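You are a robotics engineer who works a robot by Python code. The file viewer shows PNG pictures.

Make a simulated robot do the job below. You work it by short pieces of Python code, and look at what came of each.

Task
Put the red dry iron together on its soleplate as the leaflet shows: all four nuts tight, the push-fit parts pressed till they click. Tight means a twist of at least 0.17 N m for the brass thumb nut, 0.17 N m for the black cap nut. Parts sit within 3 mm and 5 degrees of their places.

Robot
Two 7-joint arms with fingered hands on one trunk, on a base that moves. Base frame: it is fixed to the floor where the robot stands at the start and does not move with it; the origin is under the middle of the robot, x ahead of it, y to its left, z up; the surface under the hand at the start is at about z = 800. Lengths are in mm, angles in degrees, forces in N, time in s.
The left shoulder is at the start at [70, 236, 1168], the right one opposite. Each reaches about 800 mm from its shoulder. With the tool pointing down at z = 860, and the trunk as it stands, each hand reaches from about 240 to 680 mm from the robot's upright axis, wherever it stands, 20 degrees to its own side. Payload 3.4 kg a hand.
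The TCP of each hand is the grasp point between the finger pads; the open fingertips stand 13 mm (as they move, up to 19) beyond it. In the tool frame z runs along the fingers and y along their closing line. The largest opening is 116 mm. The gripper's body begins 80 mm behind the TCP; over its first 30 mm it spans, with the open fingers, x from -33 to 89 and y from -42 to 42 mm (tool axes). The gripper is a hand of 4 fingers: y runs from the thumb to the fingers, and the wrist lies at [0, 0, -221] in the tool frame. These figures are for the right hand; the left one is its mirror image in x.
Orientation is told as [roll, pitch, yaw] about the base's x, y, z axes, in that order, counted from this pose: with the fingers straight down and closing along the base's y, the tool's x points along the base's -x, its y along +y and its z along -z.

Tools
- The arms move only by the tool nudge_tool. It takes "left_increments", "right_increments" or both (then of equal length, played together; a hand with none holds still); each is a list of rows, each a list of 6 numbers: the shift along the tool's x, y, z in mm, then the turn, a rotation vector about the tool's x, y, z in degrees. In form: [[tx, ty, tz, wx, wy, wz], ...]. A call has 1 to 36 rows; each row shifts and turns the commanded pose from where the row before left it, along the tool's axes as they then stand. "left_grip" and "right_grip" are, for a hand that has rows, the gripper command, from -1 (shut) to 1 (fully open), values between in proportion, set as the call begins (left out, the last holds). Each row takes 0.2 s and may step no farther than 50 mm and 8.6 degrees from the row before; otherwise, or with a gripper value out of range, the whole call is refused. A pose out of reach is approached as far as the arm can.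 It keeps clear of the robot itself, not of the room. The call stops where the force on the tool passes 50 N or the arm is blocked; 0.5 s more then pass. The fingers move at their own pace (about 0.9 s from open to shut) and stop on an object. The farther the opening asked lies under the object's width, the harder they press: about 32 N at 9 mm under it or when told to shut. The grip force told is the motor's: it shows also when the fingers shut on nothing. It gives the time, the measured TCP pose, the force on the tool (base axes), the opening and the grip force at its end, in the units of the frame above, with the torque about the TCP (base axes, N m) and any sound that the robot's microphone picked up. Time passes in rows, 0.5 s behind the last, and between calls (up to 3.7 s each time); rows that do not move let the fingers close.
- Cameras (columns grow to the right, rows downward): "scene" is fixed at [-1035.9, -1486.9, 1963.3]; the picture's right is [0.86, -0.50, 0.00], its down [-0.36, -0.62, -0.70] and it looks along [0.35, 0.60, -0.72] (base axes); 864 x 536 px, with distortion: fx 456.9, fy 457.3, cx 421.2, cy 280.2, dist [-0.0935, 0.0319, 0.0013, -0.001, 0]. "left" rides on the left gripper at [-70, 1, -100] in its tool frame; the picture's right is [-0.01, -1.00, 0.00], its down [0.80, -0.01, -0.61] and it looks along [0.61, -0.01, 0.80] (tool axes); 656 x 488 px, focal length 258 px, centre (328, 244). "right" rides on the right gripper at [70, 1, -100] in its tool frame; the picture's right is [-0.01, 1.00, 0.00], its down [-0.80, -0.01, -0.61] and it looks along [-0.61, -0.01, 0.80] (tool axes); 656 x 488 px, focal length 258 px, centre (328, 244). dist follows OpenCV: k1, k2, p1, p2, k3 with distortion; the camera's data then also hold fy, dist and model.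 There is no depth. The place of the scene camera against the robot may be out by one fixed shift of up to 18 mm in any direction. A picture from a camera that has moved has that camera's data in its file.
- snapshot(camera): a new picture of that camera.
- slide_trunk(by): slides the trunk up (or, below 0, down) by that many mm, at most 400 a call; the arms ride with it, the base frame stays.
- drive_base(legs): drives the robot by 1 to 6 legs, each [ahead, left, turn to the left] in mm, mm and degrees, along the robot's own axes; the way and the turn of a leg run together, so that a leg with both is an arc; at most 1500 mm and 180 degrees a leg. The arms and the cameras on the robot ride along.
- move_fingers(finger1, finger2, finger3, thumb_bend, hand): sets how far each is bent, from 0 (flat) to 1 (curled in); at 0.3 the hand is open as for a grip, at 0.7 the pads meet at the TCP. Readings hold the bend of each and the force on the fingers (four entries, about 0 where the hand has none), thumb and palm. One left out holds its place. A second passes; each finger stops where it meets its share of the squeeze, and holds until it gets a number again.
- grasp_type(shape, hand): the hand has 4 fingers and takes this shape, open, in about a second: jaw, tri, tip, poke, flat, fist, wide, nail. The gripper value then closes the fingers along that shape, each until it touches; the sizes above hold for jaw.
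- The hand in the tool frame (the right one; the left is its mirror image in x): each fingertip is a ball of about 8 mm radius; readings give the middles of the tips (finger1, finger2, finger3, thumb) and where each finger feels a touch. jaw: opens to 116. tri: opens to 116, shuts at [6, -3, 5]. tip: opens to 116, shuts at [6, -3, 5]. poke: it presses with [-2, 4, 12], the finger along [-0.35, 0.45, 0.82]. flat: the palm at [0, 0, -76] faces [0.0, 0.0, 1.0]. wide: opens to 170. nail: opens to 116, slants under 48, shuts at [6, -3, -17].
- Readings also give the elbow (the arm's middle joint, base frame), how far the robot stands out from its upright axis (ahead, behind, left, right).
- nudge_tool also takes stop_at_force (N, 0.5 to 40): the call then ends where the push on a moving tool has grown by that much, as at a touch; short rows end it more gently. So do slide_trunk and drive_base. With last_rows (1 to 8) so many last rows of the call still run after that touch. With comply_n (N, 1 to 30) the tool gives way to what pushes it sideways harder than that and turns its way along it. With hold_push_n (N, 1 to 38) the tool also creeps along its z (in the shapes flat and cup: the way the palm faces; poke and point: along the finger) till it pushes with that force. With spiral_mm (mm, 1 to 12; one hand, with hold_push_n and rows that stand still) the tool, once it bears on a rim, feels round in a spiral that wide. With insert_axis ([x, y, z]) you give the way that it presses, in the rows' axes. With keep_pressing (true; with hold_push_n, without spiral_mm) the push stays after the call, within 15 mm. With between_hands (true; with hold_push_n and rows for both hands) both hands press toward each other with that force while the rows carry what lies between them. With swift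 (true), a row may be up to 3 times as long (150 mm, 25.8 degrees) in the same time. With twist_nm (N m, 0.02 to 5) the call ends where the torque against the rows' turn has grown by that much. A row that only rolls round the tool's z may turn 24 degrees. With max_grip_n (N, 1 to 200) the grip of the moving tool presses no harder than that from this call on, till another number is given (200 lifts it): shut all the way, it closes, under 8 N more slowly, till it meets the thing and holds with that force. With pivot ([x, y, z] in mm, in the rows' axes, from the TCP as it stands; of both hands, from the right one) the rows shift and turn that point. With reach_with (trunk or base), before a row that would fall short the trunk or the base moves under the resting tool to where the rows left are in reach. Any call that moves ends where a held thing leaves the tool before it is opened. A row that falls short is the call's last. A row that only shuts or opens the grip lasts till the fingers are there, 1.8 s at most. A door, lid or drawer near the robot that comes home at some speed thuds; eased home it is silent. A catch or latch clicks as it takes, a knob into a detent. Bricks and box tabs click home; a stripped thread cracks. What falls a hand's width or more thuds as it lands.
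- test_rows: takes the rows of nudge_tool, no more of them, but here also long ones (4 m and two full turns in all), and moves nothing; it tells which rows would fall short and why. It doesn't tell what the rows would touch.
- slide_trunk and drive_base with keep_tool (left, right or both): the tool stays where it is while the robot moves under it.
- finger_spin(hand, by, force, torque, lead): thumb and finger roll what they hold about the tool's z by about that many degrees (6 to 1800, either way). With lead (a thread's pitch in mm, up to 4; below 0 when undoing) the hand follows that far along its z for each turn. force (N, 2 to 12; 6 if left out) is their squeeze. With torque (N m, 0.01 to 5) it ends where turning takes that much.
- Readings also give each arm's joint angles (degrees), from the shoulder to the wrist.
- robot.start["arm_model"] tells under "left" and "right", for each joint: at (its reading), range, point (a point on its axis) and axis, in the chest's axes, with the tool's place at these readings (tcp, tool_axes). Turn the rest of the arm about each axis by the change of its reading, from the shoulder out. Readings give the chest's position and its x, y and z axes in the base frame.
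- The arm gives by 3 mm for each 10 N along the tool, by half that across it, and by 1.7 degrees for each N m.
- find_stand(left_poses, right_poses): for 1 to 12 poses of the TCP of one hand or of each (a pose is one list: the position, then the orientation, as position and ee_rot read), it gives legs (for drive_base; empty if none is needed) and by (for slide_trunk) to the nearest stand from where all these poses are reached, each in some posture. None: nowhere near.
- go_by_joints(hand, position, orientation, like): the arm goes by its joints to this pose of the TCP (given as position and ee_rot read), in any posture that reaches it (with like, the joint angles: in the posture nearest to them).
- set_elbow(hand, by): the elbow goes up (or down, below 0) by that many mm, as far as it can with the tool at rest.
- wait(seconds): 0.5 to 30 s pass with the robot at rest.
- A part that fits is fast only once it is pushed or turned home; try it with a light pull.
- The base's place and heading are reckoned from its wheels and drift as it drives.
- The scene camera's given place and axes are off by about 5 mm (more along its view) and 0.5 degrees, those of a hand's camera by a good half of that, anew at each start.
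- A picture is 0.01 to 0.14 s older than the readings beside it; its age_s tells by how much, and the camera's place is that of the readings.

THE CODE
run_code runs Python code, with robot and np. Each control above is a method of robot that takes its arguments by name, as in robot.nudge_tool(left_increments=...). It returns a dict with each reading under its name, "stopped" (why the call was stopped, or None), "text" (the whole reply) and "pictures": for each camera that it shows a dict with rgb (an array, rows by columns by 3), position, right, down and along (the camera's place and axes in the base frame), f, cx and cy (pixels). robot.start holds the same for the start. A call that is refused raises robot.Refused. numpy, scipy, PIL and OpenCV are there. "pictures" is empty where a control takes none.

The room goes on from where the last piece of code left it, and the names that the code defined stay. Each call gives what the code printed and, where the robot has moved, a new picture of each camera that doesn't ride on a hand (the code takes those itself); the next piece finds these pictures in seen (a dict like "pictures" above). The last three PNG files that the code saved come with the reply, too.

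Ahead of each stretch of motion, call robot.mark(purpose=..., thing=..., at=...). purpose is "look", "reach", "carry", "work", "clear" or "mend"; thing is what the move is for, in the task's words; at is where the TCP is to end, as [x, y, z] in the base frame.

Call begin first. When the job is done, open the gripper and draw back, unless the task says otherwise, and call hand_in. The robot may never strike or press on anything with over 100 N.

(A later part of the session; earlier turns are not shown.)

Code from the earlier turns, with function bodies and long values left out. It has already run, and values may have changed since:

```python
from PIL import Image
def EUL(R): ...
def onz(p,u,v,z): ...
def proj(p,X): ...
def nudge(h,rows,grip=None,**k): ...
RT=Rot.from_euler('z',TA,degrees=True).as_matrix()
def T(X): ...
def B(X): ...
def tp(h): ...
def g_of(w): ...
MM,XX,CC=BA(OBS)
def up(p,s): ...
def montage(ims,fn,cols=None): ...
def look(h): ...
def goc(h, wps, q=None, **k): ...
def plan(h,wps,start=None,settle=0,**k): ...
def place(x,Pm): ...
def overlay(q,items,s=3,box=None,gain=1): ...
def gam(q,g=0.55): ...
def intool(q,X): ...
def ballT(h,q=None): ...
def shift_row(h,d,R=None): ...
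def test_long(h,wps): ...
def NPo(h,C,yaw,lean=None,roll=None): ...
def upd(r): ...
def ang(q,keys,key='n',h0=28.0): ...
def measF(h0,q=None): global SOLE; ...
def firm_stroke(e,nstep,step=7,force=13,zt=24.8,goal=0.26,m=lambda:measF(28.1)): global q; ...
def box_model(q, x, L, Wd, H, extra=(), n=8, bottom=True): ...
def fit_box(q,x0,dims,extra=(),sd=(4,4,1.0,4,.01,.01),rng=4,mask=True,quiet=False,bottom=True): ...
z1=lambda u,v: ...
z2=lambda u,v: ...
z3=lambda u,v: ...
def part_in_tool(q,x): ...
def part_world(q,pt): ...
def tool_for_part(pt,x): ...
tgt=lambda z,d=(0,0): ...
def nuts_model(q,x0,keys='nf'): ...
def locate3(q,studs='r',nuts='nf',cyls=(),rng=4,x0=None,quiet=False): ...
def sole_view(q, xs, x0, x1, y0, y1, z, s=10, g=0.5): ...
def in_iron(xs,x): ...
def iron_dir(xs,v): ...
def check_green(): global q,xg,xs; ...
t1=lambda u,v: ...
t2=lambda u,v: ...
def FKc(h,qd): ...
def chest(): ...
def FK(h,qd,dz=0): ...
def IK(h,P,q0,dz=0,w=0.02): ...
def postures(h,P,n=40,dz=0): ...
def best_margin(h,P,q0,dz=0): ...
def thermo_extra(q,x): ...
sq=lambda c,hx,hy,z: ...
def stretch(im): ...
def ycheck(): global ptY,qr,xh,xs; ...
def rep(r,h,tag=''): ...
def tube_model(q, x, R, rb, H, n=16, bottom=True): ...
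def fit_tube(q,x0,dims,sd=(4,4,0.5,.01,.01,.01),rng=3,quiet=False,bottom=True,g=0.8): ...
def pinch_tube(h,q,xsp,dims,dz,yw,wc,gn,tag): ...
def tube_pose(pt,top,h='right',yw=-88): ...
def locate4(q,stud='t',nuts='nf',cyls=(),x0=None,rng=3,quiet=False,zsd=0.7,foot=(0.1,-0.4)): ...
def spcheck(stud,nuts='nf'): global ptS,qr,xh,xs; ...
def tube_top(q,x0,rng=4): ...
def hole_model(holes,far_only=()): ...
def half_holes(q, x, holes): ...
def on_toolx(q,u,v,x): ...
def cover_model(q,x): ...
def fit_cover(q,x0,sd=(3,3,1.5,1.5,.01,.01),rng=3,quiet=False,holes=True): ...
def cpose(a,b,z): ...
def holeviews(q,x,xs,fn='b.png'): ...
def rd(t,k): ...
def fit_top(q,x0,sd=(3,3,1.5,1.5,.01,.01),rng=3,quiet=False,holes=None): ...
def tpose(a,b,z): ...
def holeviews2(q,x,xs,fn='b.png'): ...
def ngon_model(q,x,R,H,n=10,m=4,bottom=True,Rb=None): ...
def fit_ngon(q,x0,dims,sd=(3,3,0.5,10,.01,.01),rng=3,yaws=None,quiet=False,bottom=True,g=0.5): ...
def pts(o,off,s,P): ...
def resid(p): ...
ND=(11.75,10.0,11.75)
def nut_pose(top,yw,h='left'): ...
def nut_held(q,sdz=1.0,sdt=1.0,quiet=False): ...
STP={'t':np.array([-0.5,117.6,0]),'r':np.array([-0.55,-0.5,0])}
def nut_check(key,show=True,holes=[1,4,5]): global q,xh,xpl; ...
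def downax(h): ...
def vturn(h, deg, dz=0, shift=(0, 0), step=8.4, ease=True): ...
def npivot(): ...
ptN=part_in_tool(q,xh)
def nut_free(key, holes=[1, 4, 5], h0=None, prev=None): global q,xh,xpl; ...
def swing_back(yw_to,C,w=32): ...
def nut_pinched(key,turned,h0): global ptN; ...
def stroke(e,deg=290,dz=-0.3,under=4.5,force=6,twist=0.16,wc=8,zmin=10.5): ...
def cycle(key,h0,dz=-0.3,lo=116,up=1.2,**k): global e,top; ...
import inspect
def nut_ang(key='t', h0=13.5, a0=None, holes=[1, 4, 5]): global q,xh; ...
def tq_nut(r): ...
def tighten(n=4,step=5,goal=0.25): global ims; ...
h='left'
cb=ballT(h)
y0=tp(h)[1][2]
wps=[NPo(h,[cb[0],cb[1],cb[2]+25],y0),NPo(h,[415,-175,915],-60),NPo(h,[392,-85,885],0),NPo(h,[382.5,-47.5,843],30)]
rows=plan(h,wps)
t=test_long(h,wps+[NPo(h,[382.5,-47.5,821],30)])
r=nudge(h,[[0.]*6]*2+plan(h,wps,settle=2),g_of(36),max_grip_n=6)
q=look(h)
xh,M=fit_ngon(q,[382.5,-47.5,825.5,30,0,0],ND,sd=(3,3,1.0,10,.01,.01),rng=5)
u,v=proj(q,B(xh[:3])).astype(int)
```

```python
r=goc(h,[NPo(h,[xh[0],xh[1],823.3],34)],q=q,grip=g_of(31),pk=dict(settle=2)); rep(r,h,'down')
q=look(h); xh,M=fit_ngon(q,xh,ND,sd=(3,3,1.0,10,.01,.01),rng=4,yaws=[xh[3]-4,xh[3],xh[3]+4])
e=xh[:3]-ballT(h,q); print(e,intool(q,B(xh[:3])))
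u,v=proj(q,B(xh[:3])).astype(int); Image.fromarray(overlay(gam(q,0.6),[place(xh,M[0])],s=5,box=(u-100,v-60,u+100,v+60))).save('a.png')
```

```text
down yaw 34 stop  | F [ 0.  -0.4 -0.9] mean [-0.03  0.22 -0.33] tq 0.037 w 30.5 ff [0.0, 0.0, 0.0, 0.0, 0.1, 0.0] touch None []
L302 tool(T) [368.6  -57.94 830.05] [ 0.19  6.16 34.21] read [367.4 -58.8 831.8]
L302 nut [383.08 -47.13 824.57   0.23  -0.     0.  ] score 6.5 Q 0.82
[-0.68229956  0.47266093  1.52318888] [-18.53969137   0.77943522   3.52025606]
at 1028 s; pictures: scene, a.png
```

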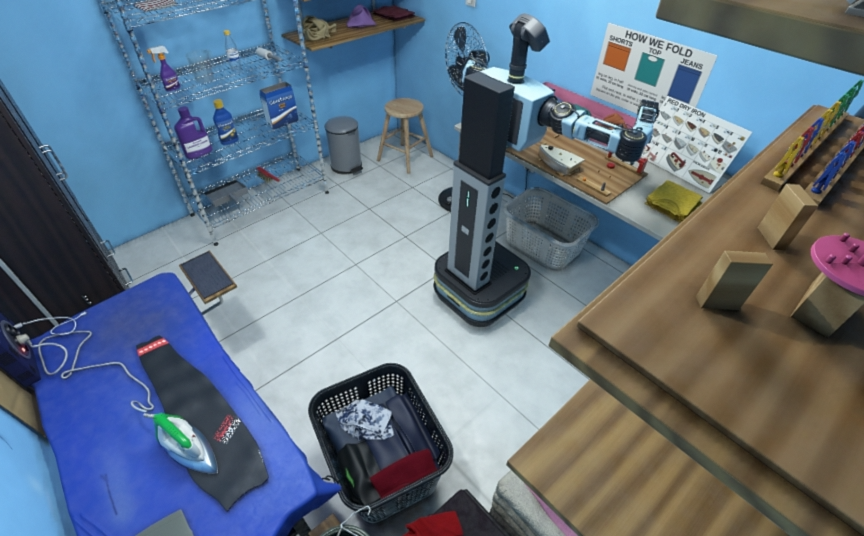

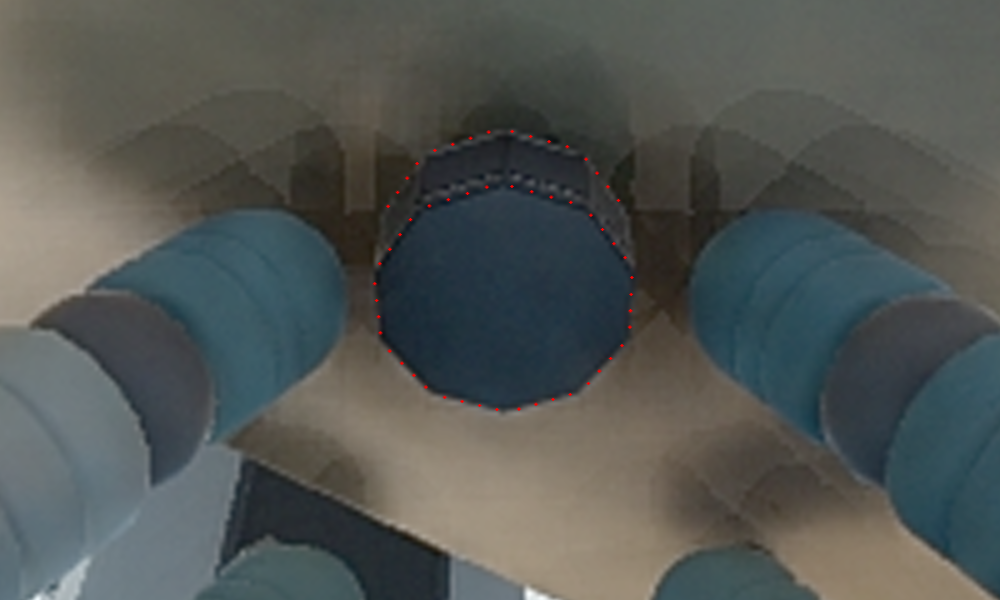

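```python
r=nudge(h,[shift_row(h,[-0.4,0.3,-1.7])]+[[0.]*6]*3,g_of(8),max_grip_n=6); rep(r,h,'pinch'); print(r['left_fingertips'])
ims=[nut_ang()]
ptN=part_in_tool(q,xh); print(ptN[0]); montage(ims,'a.png')
```

```text
pinch yaw 34 stop  | F [0.3 0.7 0.2] mean [ 0.32 -0.08  0.21] tq 0.013 w 16.5 ff [5.7, 0.0, 0.1, 0.1, 5.4, 0.0] touch [[-18.8, 12.2, 3.9], None, None, [-18.3, -11.9, 5.0]] []
[[-19.3, 18.3, 3.8], [19.0, 8.2, 1.6], [18.6, -5.9, 1.8], [-18.4, -15.8, 3.0]]
L303 tool(T) [366.19 -58.7  828.88] [ 0.14  6.25 34.21] read [364.6 -57.5 829.6]
   nut [380.73 -48.2  825.86  -2.59] mod36 33.4 Q 0.91 in tool [-18.16   0.51   1.06] hand yaw 34.2
[-18.15541051   0.5077495    1.05502007]
at 1030 s; pictures: scene, a.png
```

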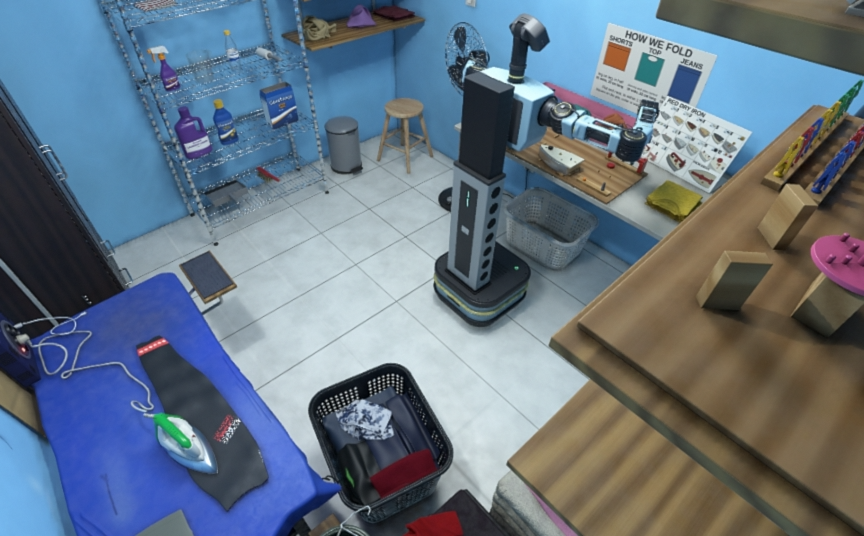

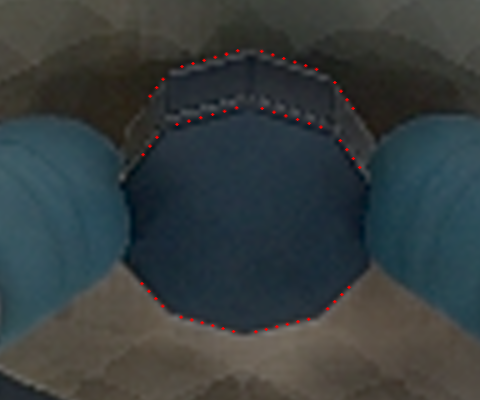

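```python
xpl=np.array([427.9,-354.2,867.3,0.7,0,0])
S=T(place(xpl,STP['r']))
cb=xh[:3]
wps=[nut_pose([cb[0],cb[1],850],36),nut_pose([392,-110,905],65),nut_pose([415,-250,925],112),nut_pose(S+[0,0,40],146)]
rows=plan(h,wps,start=q['tool'],settle=2); print(len(rows))
t=robot.test_rows(left_increments=rows); print(t['text'][:200])
if 'every row' in t['text']:
    robot.mark(purpose='carry',thing='black cap nut (rear)',at=nut_pose(S+[0,0,20],146)[0].tolist())
    r=nudge(h,rows); rep(r,h,'carry')
    top,bot=nut_check('r',holes=[1,2,5])
    Image.fromarray(up(gam(q,0.7)['rgb'],2)).save('b.png')
```

```text
19
every row is in reach
left fingertips at the last pose, as now bent (base frame): [[473.0, -292.0, 906.0], [512.0, -299.0, 912.0], [517.0, -286.0, 912.0], [488.0, -260.0, 906.0]]
carry yaw 146 stop  | F [-0.5 -0.1 -0.9] mean [ 0.14 -0.23 -0.27] tq 0.013 w 16.2 ff [5.4, 0.0, 0.0, 0.0, 5.4, 0.1] touch [[-17.1, 12.1, 3.5], None, None, [-16.6, -12.6, 3.5]] []
L304 tool(T) [ 442.64 -363.97  913.63] [ -0.08   6.07 145.87] read [ 441.2 -365.3  913.3]
nut [ 429.71 -355.59  909.15  106.8     1.35   -0.53] Q 0.87 in tool [-15.78   0.32   2.82] | plate [ 428.92 -355.4   867.59    0.17] | top [ 1.34  0.3  41.56] bottom [ 1.44  0.54 31.56]
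Traceback (most recent call last):
  File "code292", line 11, in <module>
    Image.fromarray(up(gam(q,0.7)['rgb'],2)).save('b.png')
                    ~~^^^^^^^^^^^^^^^^^^^^^
  File "code14", line 51, in up
    def up(p,s): return cv2.resize(p['rgb'],None,fx=s,fy=s,interpolation=cv2.INTER_CUBIC)
                                   ~^^^^^^^
IndexError: only integers, slices (`:`), ellipsis (`...`), numpy.newaxis (`None`) and integer or boolean arrays are valid indices
at 1034 s; pictures: scene, a.png
```

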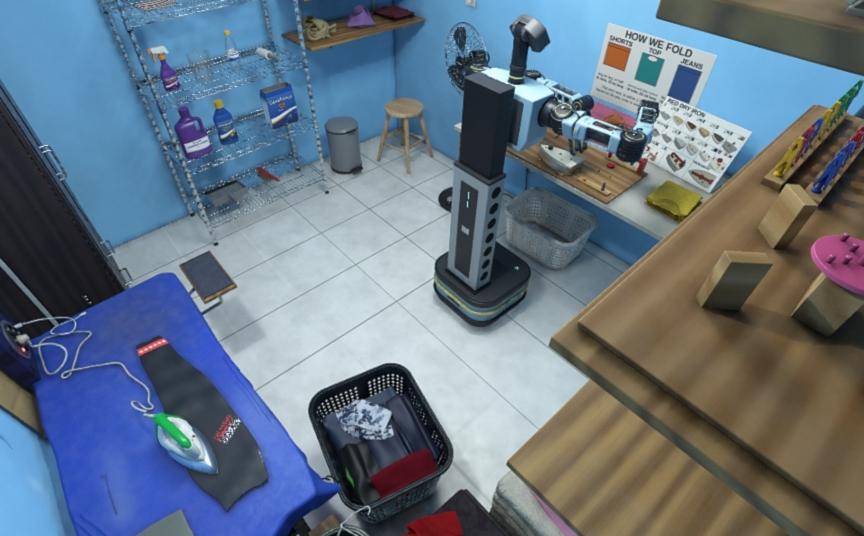

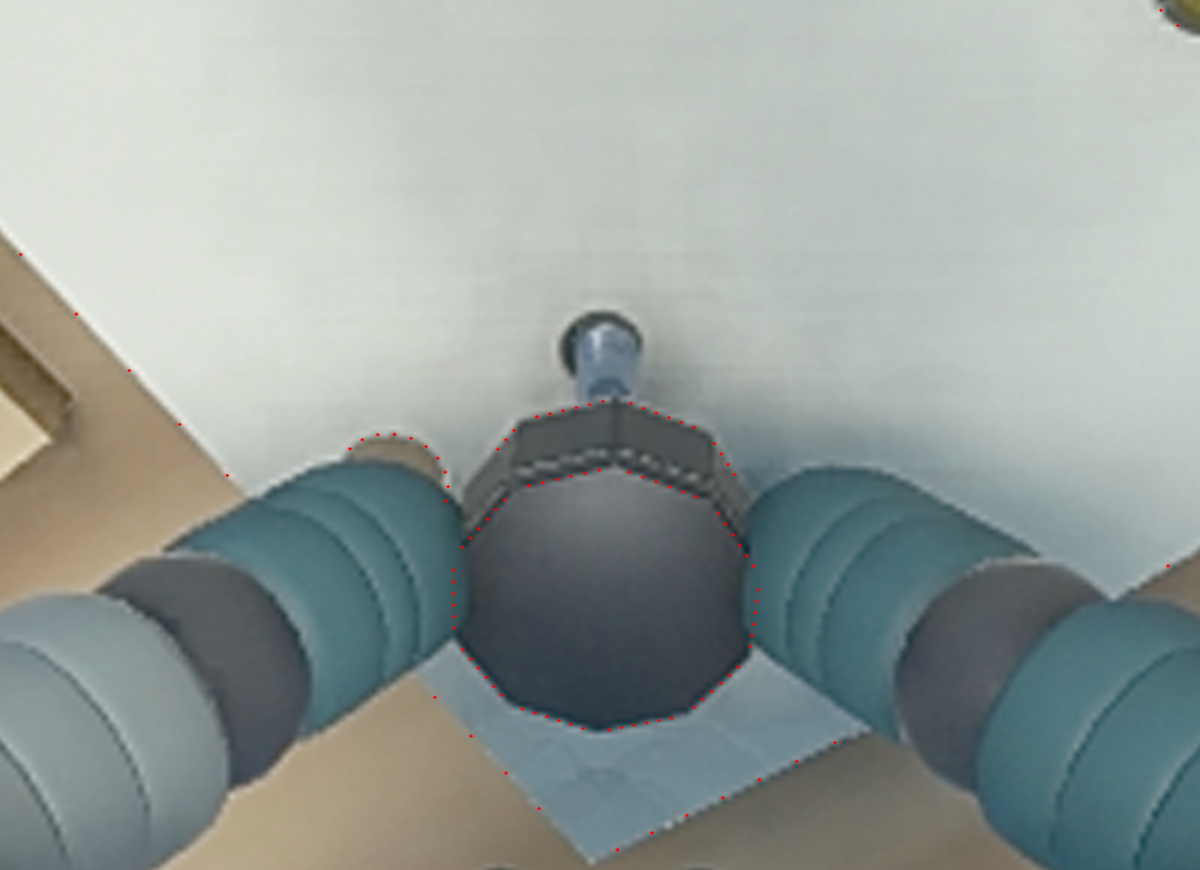

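```python
ptN=part_in_tool(q,xh)
th=np.linspace(0,2*np.pi,25)
ringp=lambda c,r_,z: place(xpl,np.c_[c[0]+r_*np.cos(th),c[1]+r_*np.sin(th),0*th+z])
S=place(xpl,STP['r']); u,v=proj(q,S).astype(int)
Image.fromarray(overlay(gam(q,0.9),[ringp(STP['r'],2.9,0),ringp(STP['r'],2.9,6.5),ringp([0,0],3.8,0)],s=14,box=(u-25,v-20,u+25,v+25))).save('a.png')
Image.fromarray(overlay(gam(q,0.9),[],s=14,box=(u-25,v-20,u+25,v+25))).save('b.png')
Image.fromarray(up(gam(q,0.7),2)).save('c.png')
```

```text
at 1034 s; pictures: a.png, b.png, c.png
```

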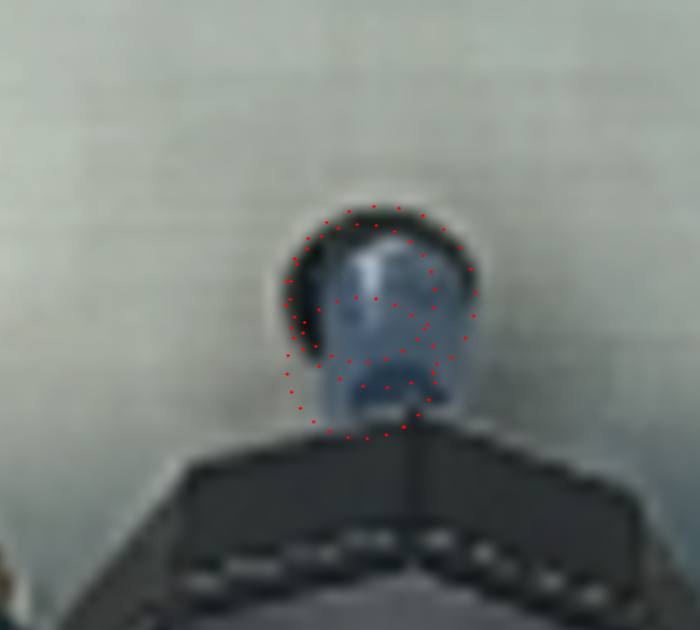

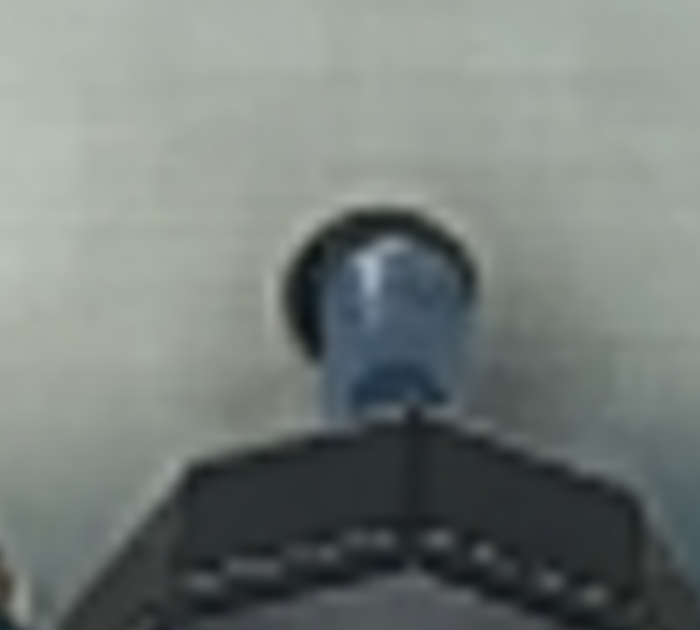

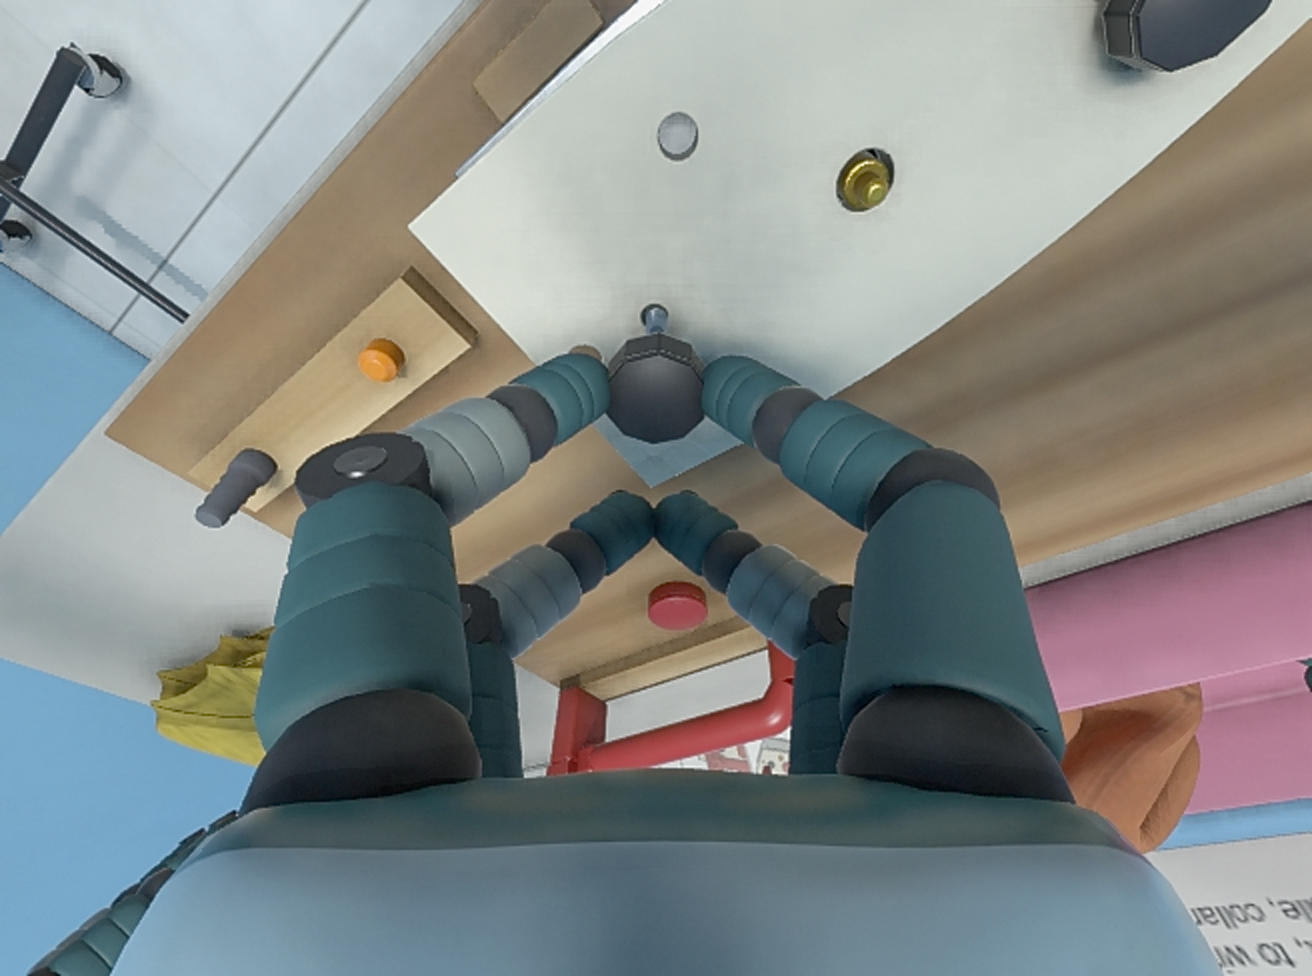

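```python
px=lambda a,b:(u-25+(a+.5)/14-.5,v-20+(b+.5)/14-.5)
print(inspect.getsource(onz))
Ps=onz(q,px(398,305),xpl[2]); Ph=onz(q,px(381,288),xpl[2])
print(in_iron(xpl,T(Ps)),in_iron(xpl,T(Ph)))
```

```text
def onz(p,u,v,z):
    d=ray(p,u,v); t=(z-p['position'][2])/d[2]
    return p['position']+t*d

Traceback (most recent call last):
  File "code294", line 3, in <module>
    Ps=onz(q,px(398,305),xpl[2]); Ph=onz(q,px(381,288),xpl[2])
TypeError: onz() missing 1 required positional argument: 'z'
at 1034 s; pictures: none, as the robot has not moved
```

```python
Ps=onz(q,*px(398,305),xpl[2]); Ph=onz(q,*px(381,288),xpl[2])
s_=in_iron(xpl,T(Ps)); h_=in_iron(xpl,T(Ph)); print(s_,h_)
STP['r']=np.r_[s_[:2],0]
S=T(place(xpl,STP['r']))
r=goc(h,[nut_pose(S+[0,0,23.4],146)],q=q,pk=dict(settle=2)); rep(r,h,'hover')
top,bot=nut_check('r',holes=[1,2,5])
```

```text
[ 0.62909768  0.43005024 -0.00000268] [-0.34156254  0.26408445  0.00001132]
hover yaw 146 stop  | F [ 0.2 -0.4  0.5] mean [ 0.11 -0.15 -0.26] tq -0.024 w 16.2 ff [5.2, 0.0, 0.0, 0.0, 5.3, 0.0] touch [[-16.6, 11.5, 4.4], None, None, [-17.0, -11.6, 3.6]] []
L305 tool(T) [ 442.89 -362.9   894.68] [ -0.08   6.11 145.89] read [ 441.9 -362.7  893.4]
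nut [ 430.4  -354.55  890.22  106.49    1.68   -0.66] Q 0.86 in tool [-15.41   0.1    2.83] | plate [ 428.79 -354.85  867.72    0.22] | top [ 0.98 -0.14 22.5 ] bottom [ 1.09  0.16 12.5 ]
at 1036 s; pictures: scene, a.png
```

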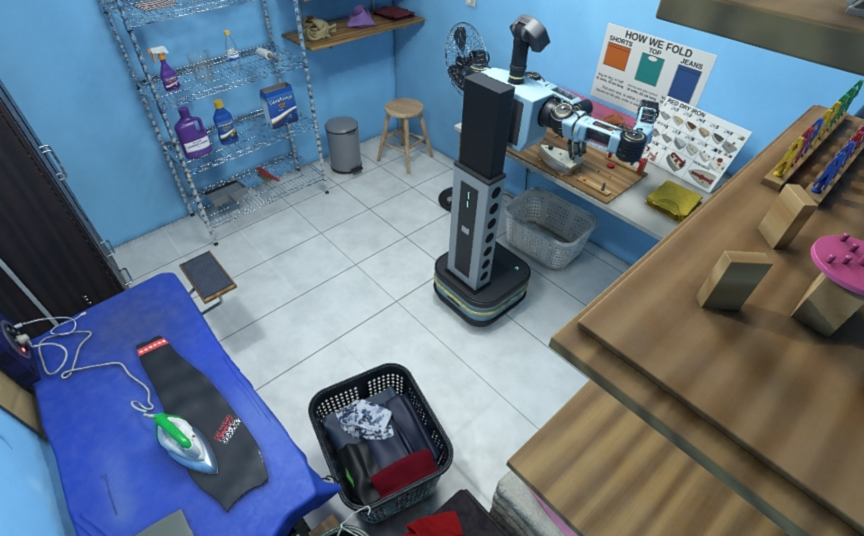

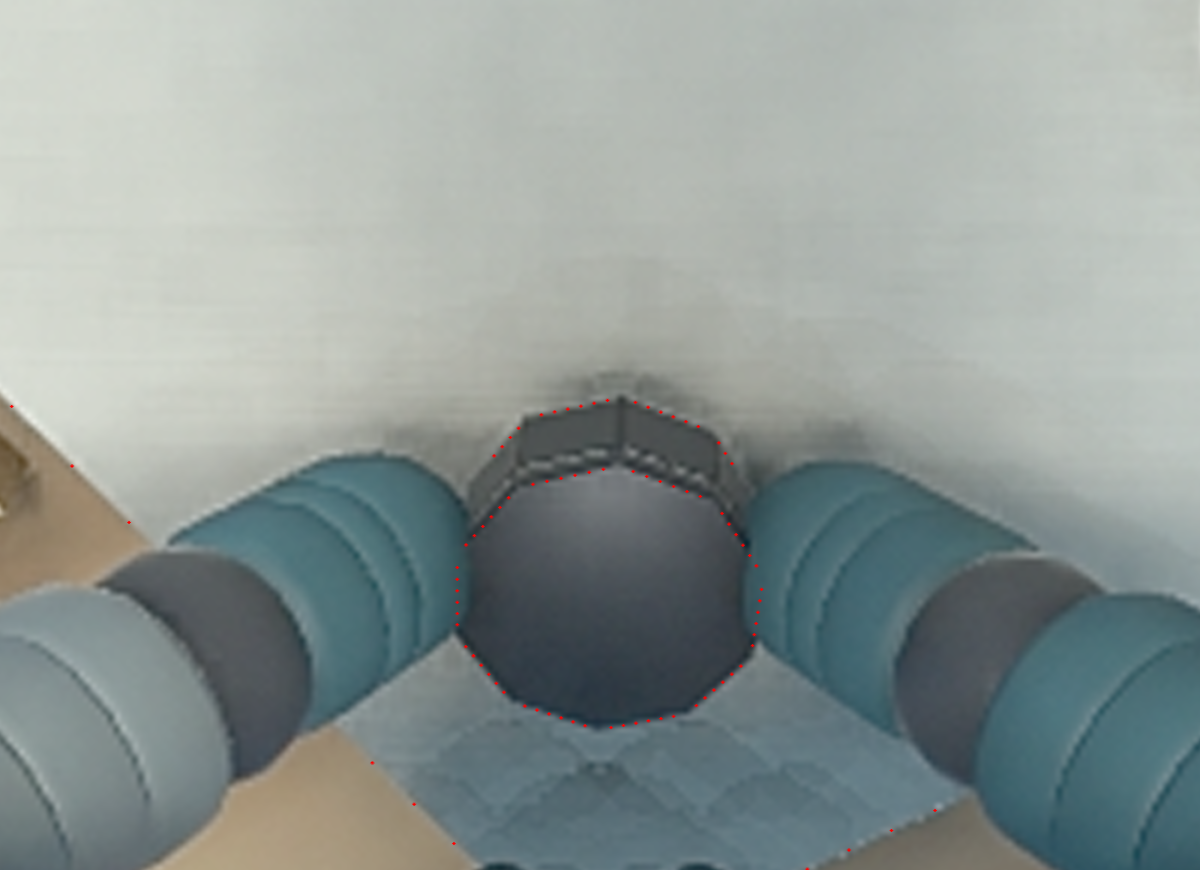

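```python
ptN=part_in_tool(q,xh)
robot.mark(purpose='work',thing='black cap nut (rear)',at=nut_pose(S+[0,0,17.5],146)[0].tolist())
r=nudge(h,[shift_row(h,[-0.9,0.0,0])]+[[0.]*6]*6,hold_push_n=2.2,insert_axis=downax(h)); rep(r,h,'set on'); print(r['stopped'])
top,bot=nut_check('r',holes=[1,2,5])
```

```text
set on yaw 146 stop  | F [-0.4  0.7 -1.1] mean [ 0.22  0.06 -0.39] tq -0.004 w 16.2 ff [5.4, 0.0, 0.0, 0.0, 5.9, 0.1] touch [[-17.5, 12.5, 3.6], None, None, [-18.0, -11.9, 4.4]] []
None
L306 tool(T) [ 440.47 -362.64  889.07] [ -0.03   6.1  145.91] read [ 440.4 -364.6  889.7]
nut [ 428.03 -354.2   884.58  105.79    0.31    0.4 ] Q 0.88 in tool [-15.42  -0.02   2.87] | plate [ 427.46 -354.53  867.16    0.23] | top [-0.05 -0.1  17.42] bottom [-0.12 -0.04  7.42]
at 1038 s; pictures: scene, a.png
```

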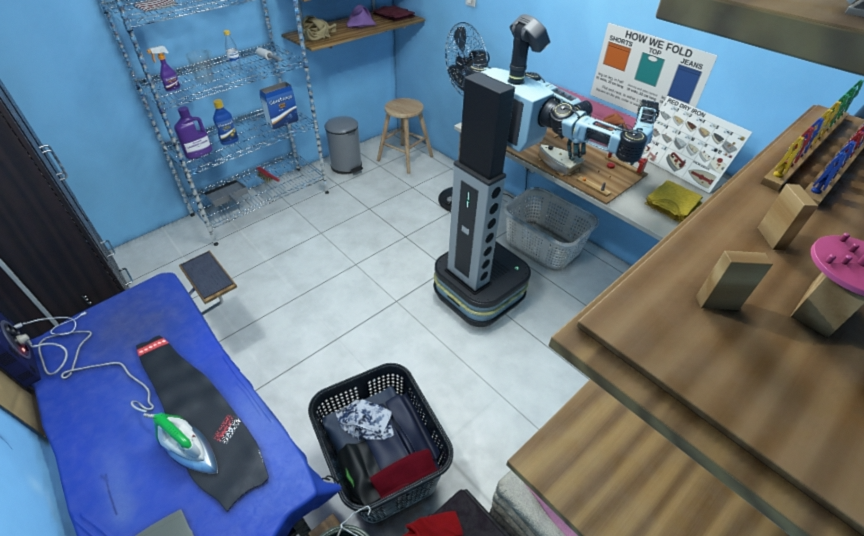

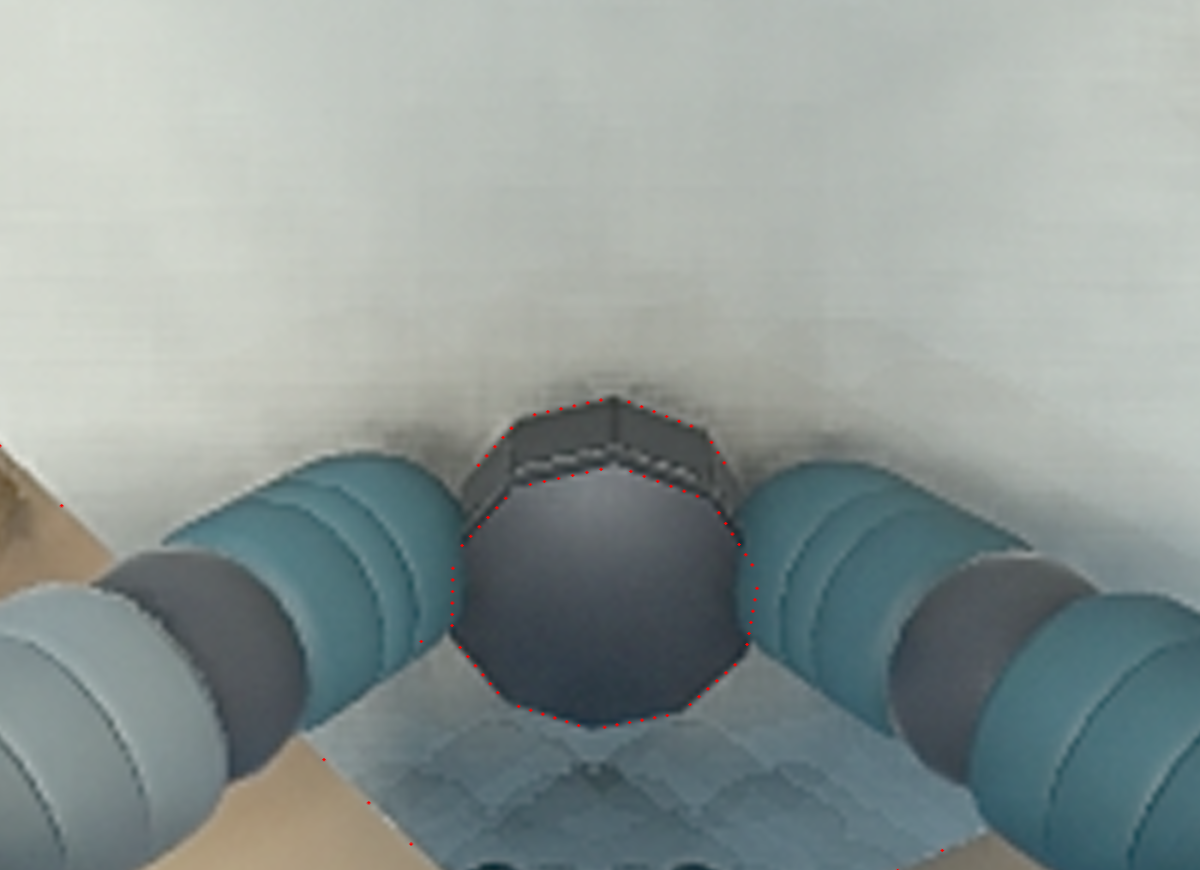

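```python
ptN=part_in_tool(q,xh); print(npivot())
r=nudge(h,vturn(h,110,0),pivot=npivot(),hold_push_n=2.2,insert_axis=downax(h),twist_nm=0.16); rep(r,h,'start'); print(r['stopped'],r['left_fingertips'])
top,bot=nut_check('r',holes=[1,2,5])
```

```text
[-15.791440550938088, -0.016589881121648373, 6.345911114781542]
start yaw 36 stop  | F [2.  0.5 1.8] mean None tq 0.065 w 17.9 ff [2.8, 0.0, 0.1, 0.0, 2.8, 0.0] touch [[-16.5, 12.2, 2.8], None, None, [-16.8, -10.9, 3.9]] []
None [[-18.7, 17.4, 4.8], [19.4, 11.1, 2.4], [19.0, -8.7, 2.1], [-18.3, -17.0, 3.4]]
L307 tool(T) [ 417.04 -363.27  886.2 ] [-0.04  6.19 36.18] read [ 415.9 -363.2  886.9]
nut [ 428.72 -354.33  883.55    2.71   -0.51    3.29] Q 0.71 in tool [-14.91   0.33   1.04] | plate [ 428.39 -354.51  866.86    0.3 ] | top [-0.31 -0.25 16.69] bottom [-0.88 -0.34  6.71]
at 1041 s; pictures: scene, a.png
```

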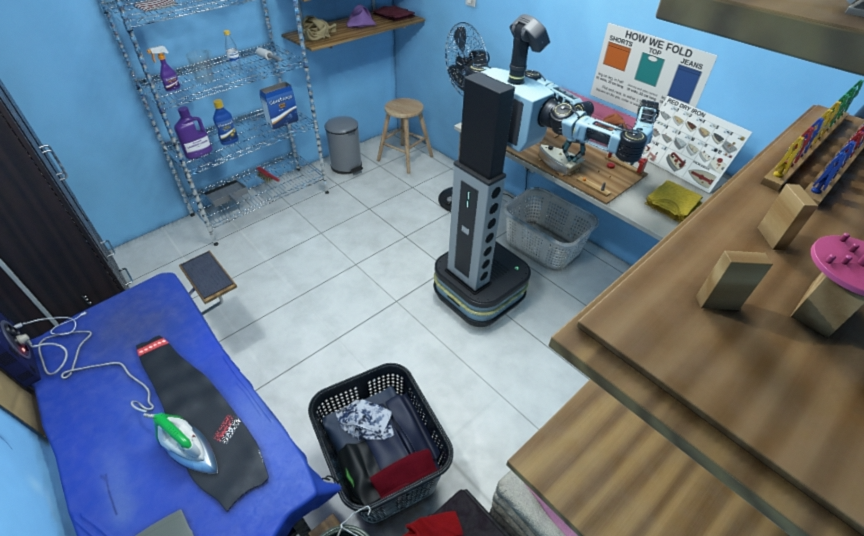

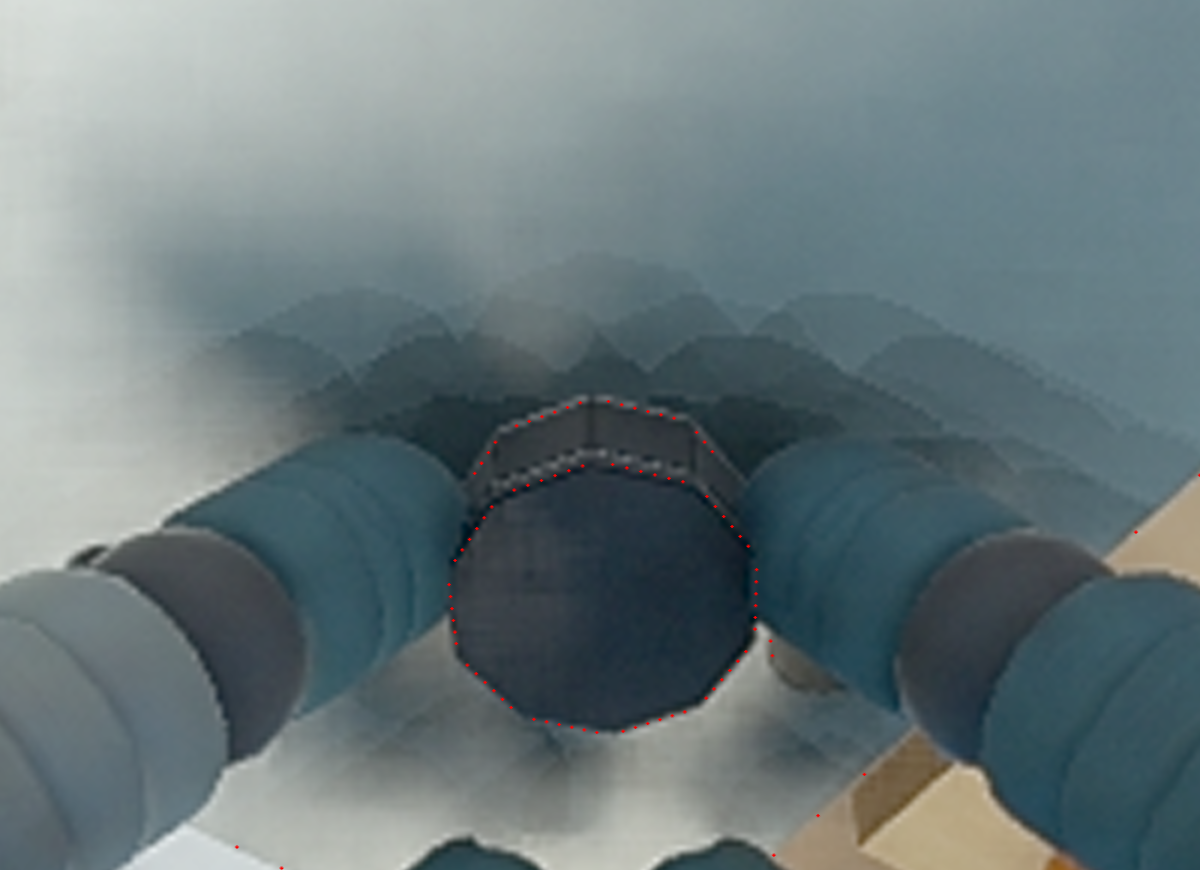

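```python
ptN=part_in_tool(q,np.r_[xh[:4],0,0])
r=nudge(h,vturn(h,192,0,shift=(-1.8,-1.3)),g_of(8),max_grip_n=6,pivot=[-17.3,0,5.],hold_push_n=1.3,insert_axis=downax(h),twist_nm=0.16); rep(r,h,'turn'); print(r['stopped'],r['left_fingertips'])
top,bot=nut_pinched('r',192,16.2)
```

```text
turn yaw -156 stop  | F [-3.2  1.3  0.6] mean None tq 0.015 w 17.0 ff [4.8, 0.0, 0.0, 0.1, 6.8, 0.0] touch [[-17.8, 11.1, 2.0], None, None, [-17.9, -11.9, 3.6]] []
None [[-18.8, 17.0, 3.3], [18.9, 8.4, 2.4], [19.1, -6.3, 2.0], [-18.3, -17.0, 3.4]]
L308 tool(T) [ 442.74 -348.19  885.16] [   0.06    5.95 -156.23] read [ 442.9 -348.5  885. ]
L308 tool(T) [ 442.74 -348.19  885.16] [   0.06    5.95 -156.23] read [ 442.9 -348.5  885. ]
nut [ 428.66 -354.04  883.87  175.15   -0.33    0.57] Q 0.90 in tool [-15.29  -0.32  -0.29] | plate [ 427.92 -354.43  867.35   -0.05] | top [ 0.11 -0.04 16.52] bottom [ 0.02 -0.1   6.52]
at 1047 s; pictures: scene, a.png
```

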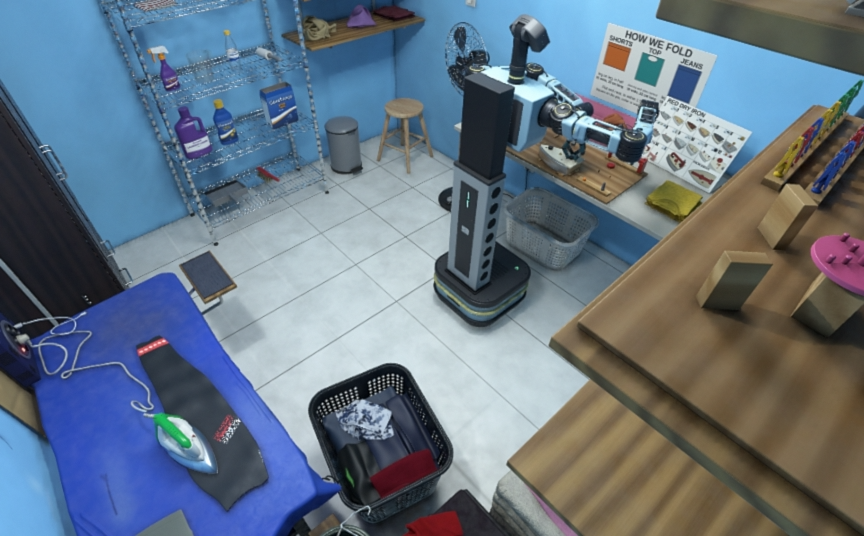

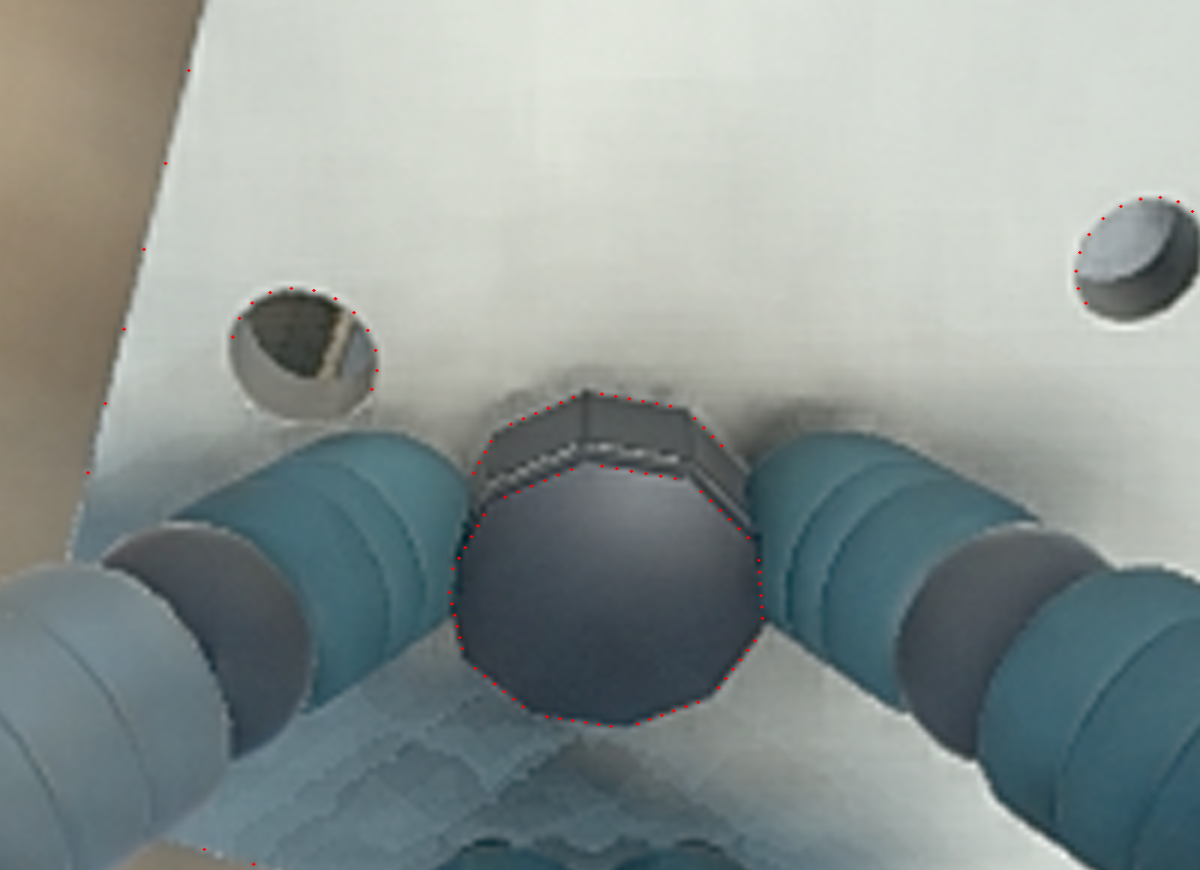

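```python
nut_free.__defaults__=([1,2,5],None,None); nut_check.__defaults__=(True,[1,2,5])
r=cycle('r',16.5,up=1.5)
if r is not None and not r['stopped']: r=cycle('r',15.7)
```

```text
L309 tool(T) [ 442.5  -364.98  886.54] [ -0.03   6.01 138.04] read [ 442.1 -366.2  886.8]
nut [ 428.56 -353.64  884.03  175.45] Q 0.88 | plate [ 428.25 -354.22  866.97    0.36] | top [-0.31  0.14 17.06] | nut-ball [-0.27 -0.95  4.45] ball over plate 12.6
pinch yaw 138 stop  | F [-1.4  0.3 -0.4] mean [-0.44 -0.23 -0.08] tq 0.018 w 17.0 ff [5.4, 0.0, 0.0, 0.0, 5.2, 0.0] touch [[-18.7, 12.2, 2.5], None, None, [-18.5, -10.6, 3.1]] []
turn yaw -152 stop  | F [-2.4 -0.8  0.2] mean None tq -0.013 w 16.6 ff [6.0, 0.1, 0.0, 0.0, 6.1, 0.0] touch [[-18.1, 11.5, 3.6], None, None, [-17.6, -11.5, 4.8]] []
    None [[-19.7, 16.8, 4.3], [19.3, 7.0, 2.3], [18.9, -8.3, 1.9], [-19.5, -18.7, 4.8]]
L310 tool(T) [ 444.83 -346.23  885.58] [  -0.19    6.18 -152.21] read [ 444.5 -345.6  884.4]
L310 tool(T) [ 444.83 -346.22  885.57] [  -0.19    6.18 -152.21] read [ 444.5 -345.6  884.4]
nut [ 428.53 -354.32  883.35 -111.42    1.29    0.61] Q 0.90 in tool [-18.33  -0.44   0.25] | plate [ 427.92 -354.54  867.63    0.15] | top [-0.02 -0.22 15.72] bottom [-0.13  0.01  5.73]
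hand turned 290.4, nut lags 3.5 (mod 36)
L311 tool(T) [ 443.15 -365.5   888.74] [  0.05   6.09 139.86] read [ 441.9 -366.8  887.9]
nut [ 428.75 -353.51  885.1  -110.56] Q 0.91 | plate [ 428.52 -354.07  868.78    0.38] | top [-0.4   0.13 16.32] | nut-ball [-0.36  0.16  3.35] ball over plate 13.0
pinch yaw 140 stop  | F [ 0.9  0.5 -0.3] mean [0.51 0.08 0.21] tq -0.013 w 17.4 ff [5.2, 0.0, 0.0, 0.0, 6.2, 0.0] touch [[-18.0, 12.6, 3.3], None, None, [-19.8, -11.4, 3.0]] []
turn yaw -150 stop  | F [ 0.1  1.1 -0.3] mean None tq 0.037 w 14.9 ff [5.7, 0.1, 0.0, 0.0, 6.2, 0.0] touch [[-18.1, 10.8, 2.9], None, None, [-19.1, -12.1, 3.9]] []
    None [[-18.6, 17.3, 3.8], [19.6, 7.0, 2.7], [19.2, -7.6, 1.2], [-19.1, -16.8, 5.3]]
L312 tool(T) [ 445.3  -345.11  884.81] [   0.45    6.5  -150.59] read [ 443.9 -347.3  885.2]
L312 tool(T) [ 445.32 -345.16  884.8 ] [   0.42    6.49 -150.56] read [ 443.9 -347.3  885.2]
nut [ 429.7  -353.38  882.14  -33.37    0.26    0.39] Q 0.85 in tool [-17.84  -0.52   0.65] | plate [ 429.4  -353.79  867.39    0.41] | top [-0.33 -0.03 14.75] bottom [-0.4   0.02  4.75]
hand turned 290.4, nut lags 7.6 (mod 36)
at 1084 s; pictures: scene, a.png
```

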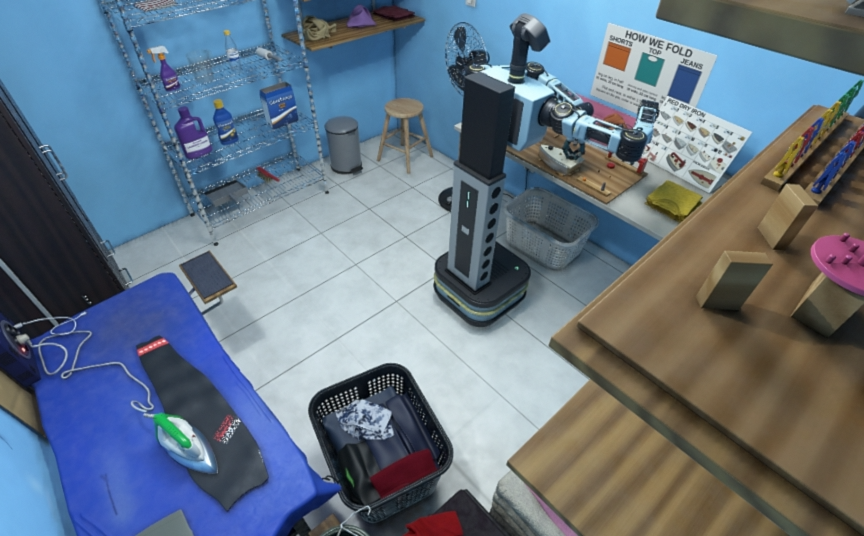

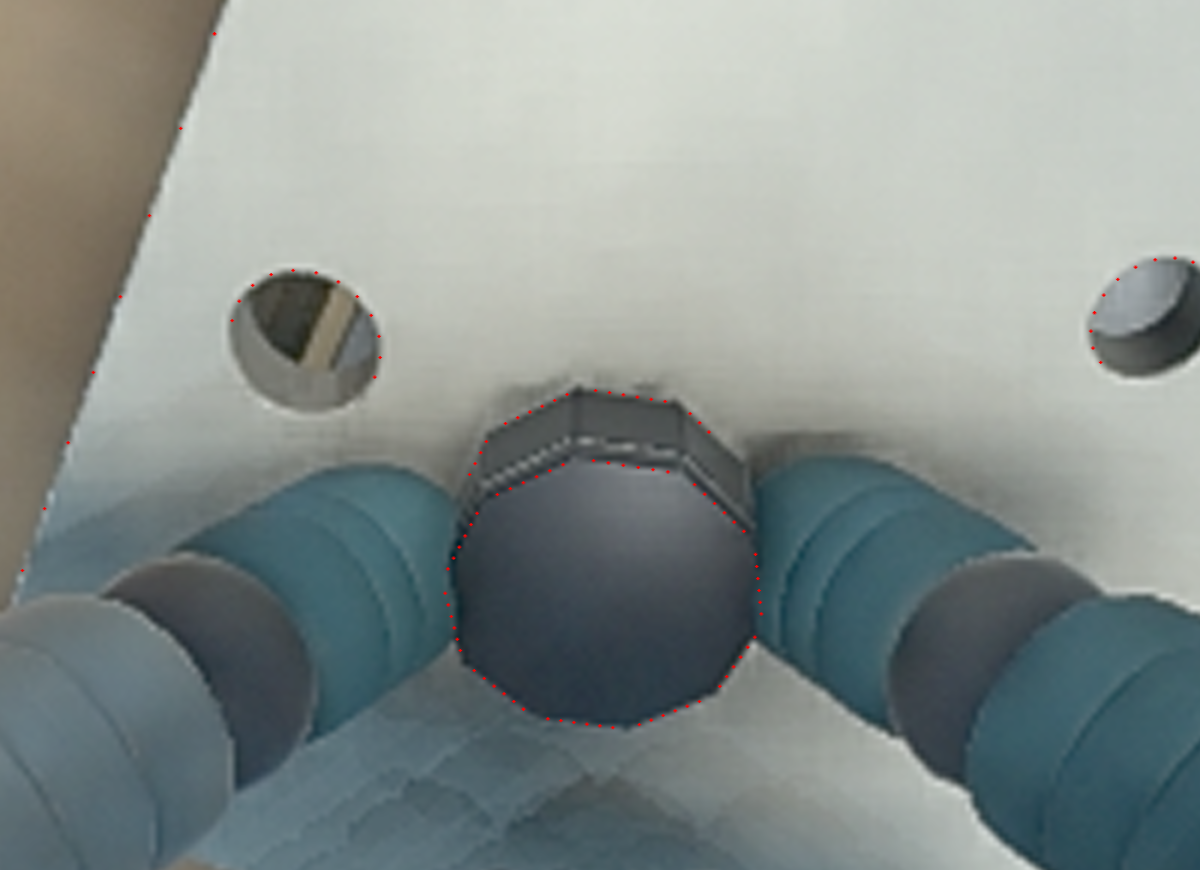

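```python
r=cycle('r',15.0,force=14,wc=4,twist=0.15,under=3.6)
```

```text
L313 tool(T) [ 444.54 -364.3   885.45] [  0.43   5.51 145.77] read [ 444.3 -366.1  886.8]
nut [ 428.33 -354.23  882.22  -32.36] Q 0.86 | plate [ 428.88 -354.78  866.6     1.27] | top [-1.17  0.12 15.62] | nut-ball [-0.95 -0.27  3.57] ball over plate 12.0
pinch yaw 146 stop  | F [0.  0.6 0.4] mean [0.11 0.03 0.06] tq 0.029 w 16.4 ff [12.3, 0.1, 0.1, 0.0, 13.1, 0.1] touch [[-19.2, 12.9, 5.3], None, None, [-18.3, -11.2, 3.0]] []
turn yaw -144 stop  | F [-0.1 -0.1  0.2] mean None tq 0.040 w 16.1 ff [13.4, 0.1, 0.1, 0.0, 12.6, 0.1] touch [[-19.2, 12.8, 4.0], None, None, [-17.3, -12.2, 3.8]] []
    None [[-19.5, 16.8, 4.5], [19.3, 5.8, 0.9], [18.5, -4.9, 0.5], [-18.0, -16.4, 4.4]]
L314 tool(T) [ 443.69 -343.35  887.25] [   0.16    5.81 -144.41] read [ 443.9 -343.8  885.5]
L314 tool(T) [ 443.69 -343.35  887.24] [   0.16    5.81 -144.41] read [ 443.9 -343.8  885.5]
nut [ 429.86 -354.18  882.48   38.01    1.82    0.99] Q 0.80 in tool [-17.94   0.75   2.96] | plate [ 430.07 -354.28  868.22    0.8 ] | top [-0.84 -0.32 14.26] bottom [-1.01  0.    4.27]
hand turned 290.3, nut lags 0.7 (mod 36)
at 1106 s; pictures: scene, a.png
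```

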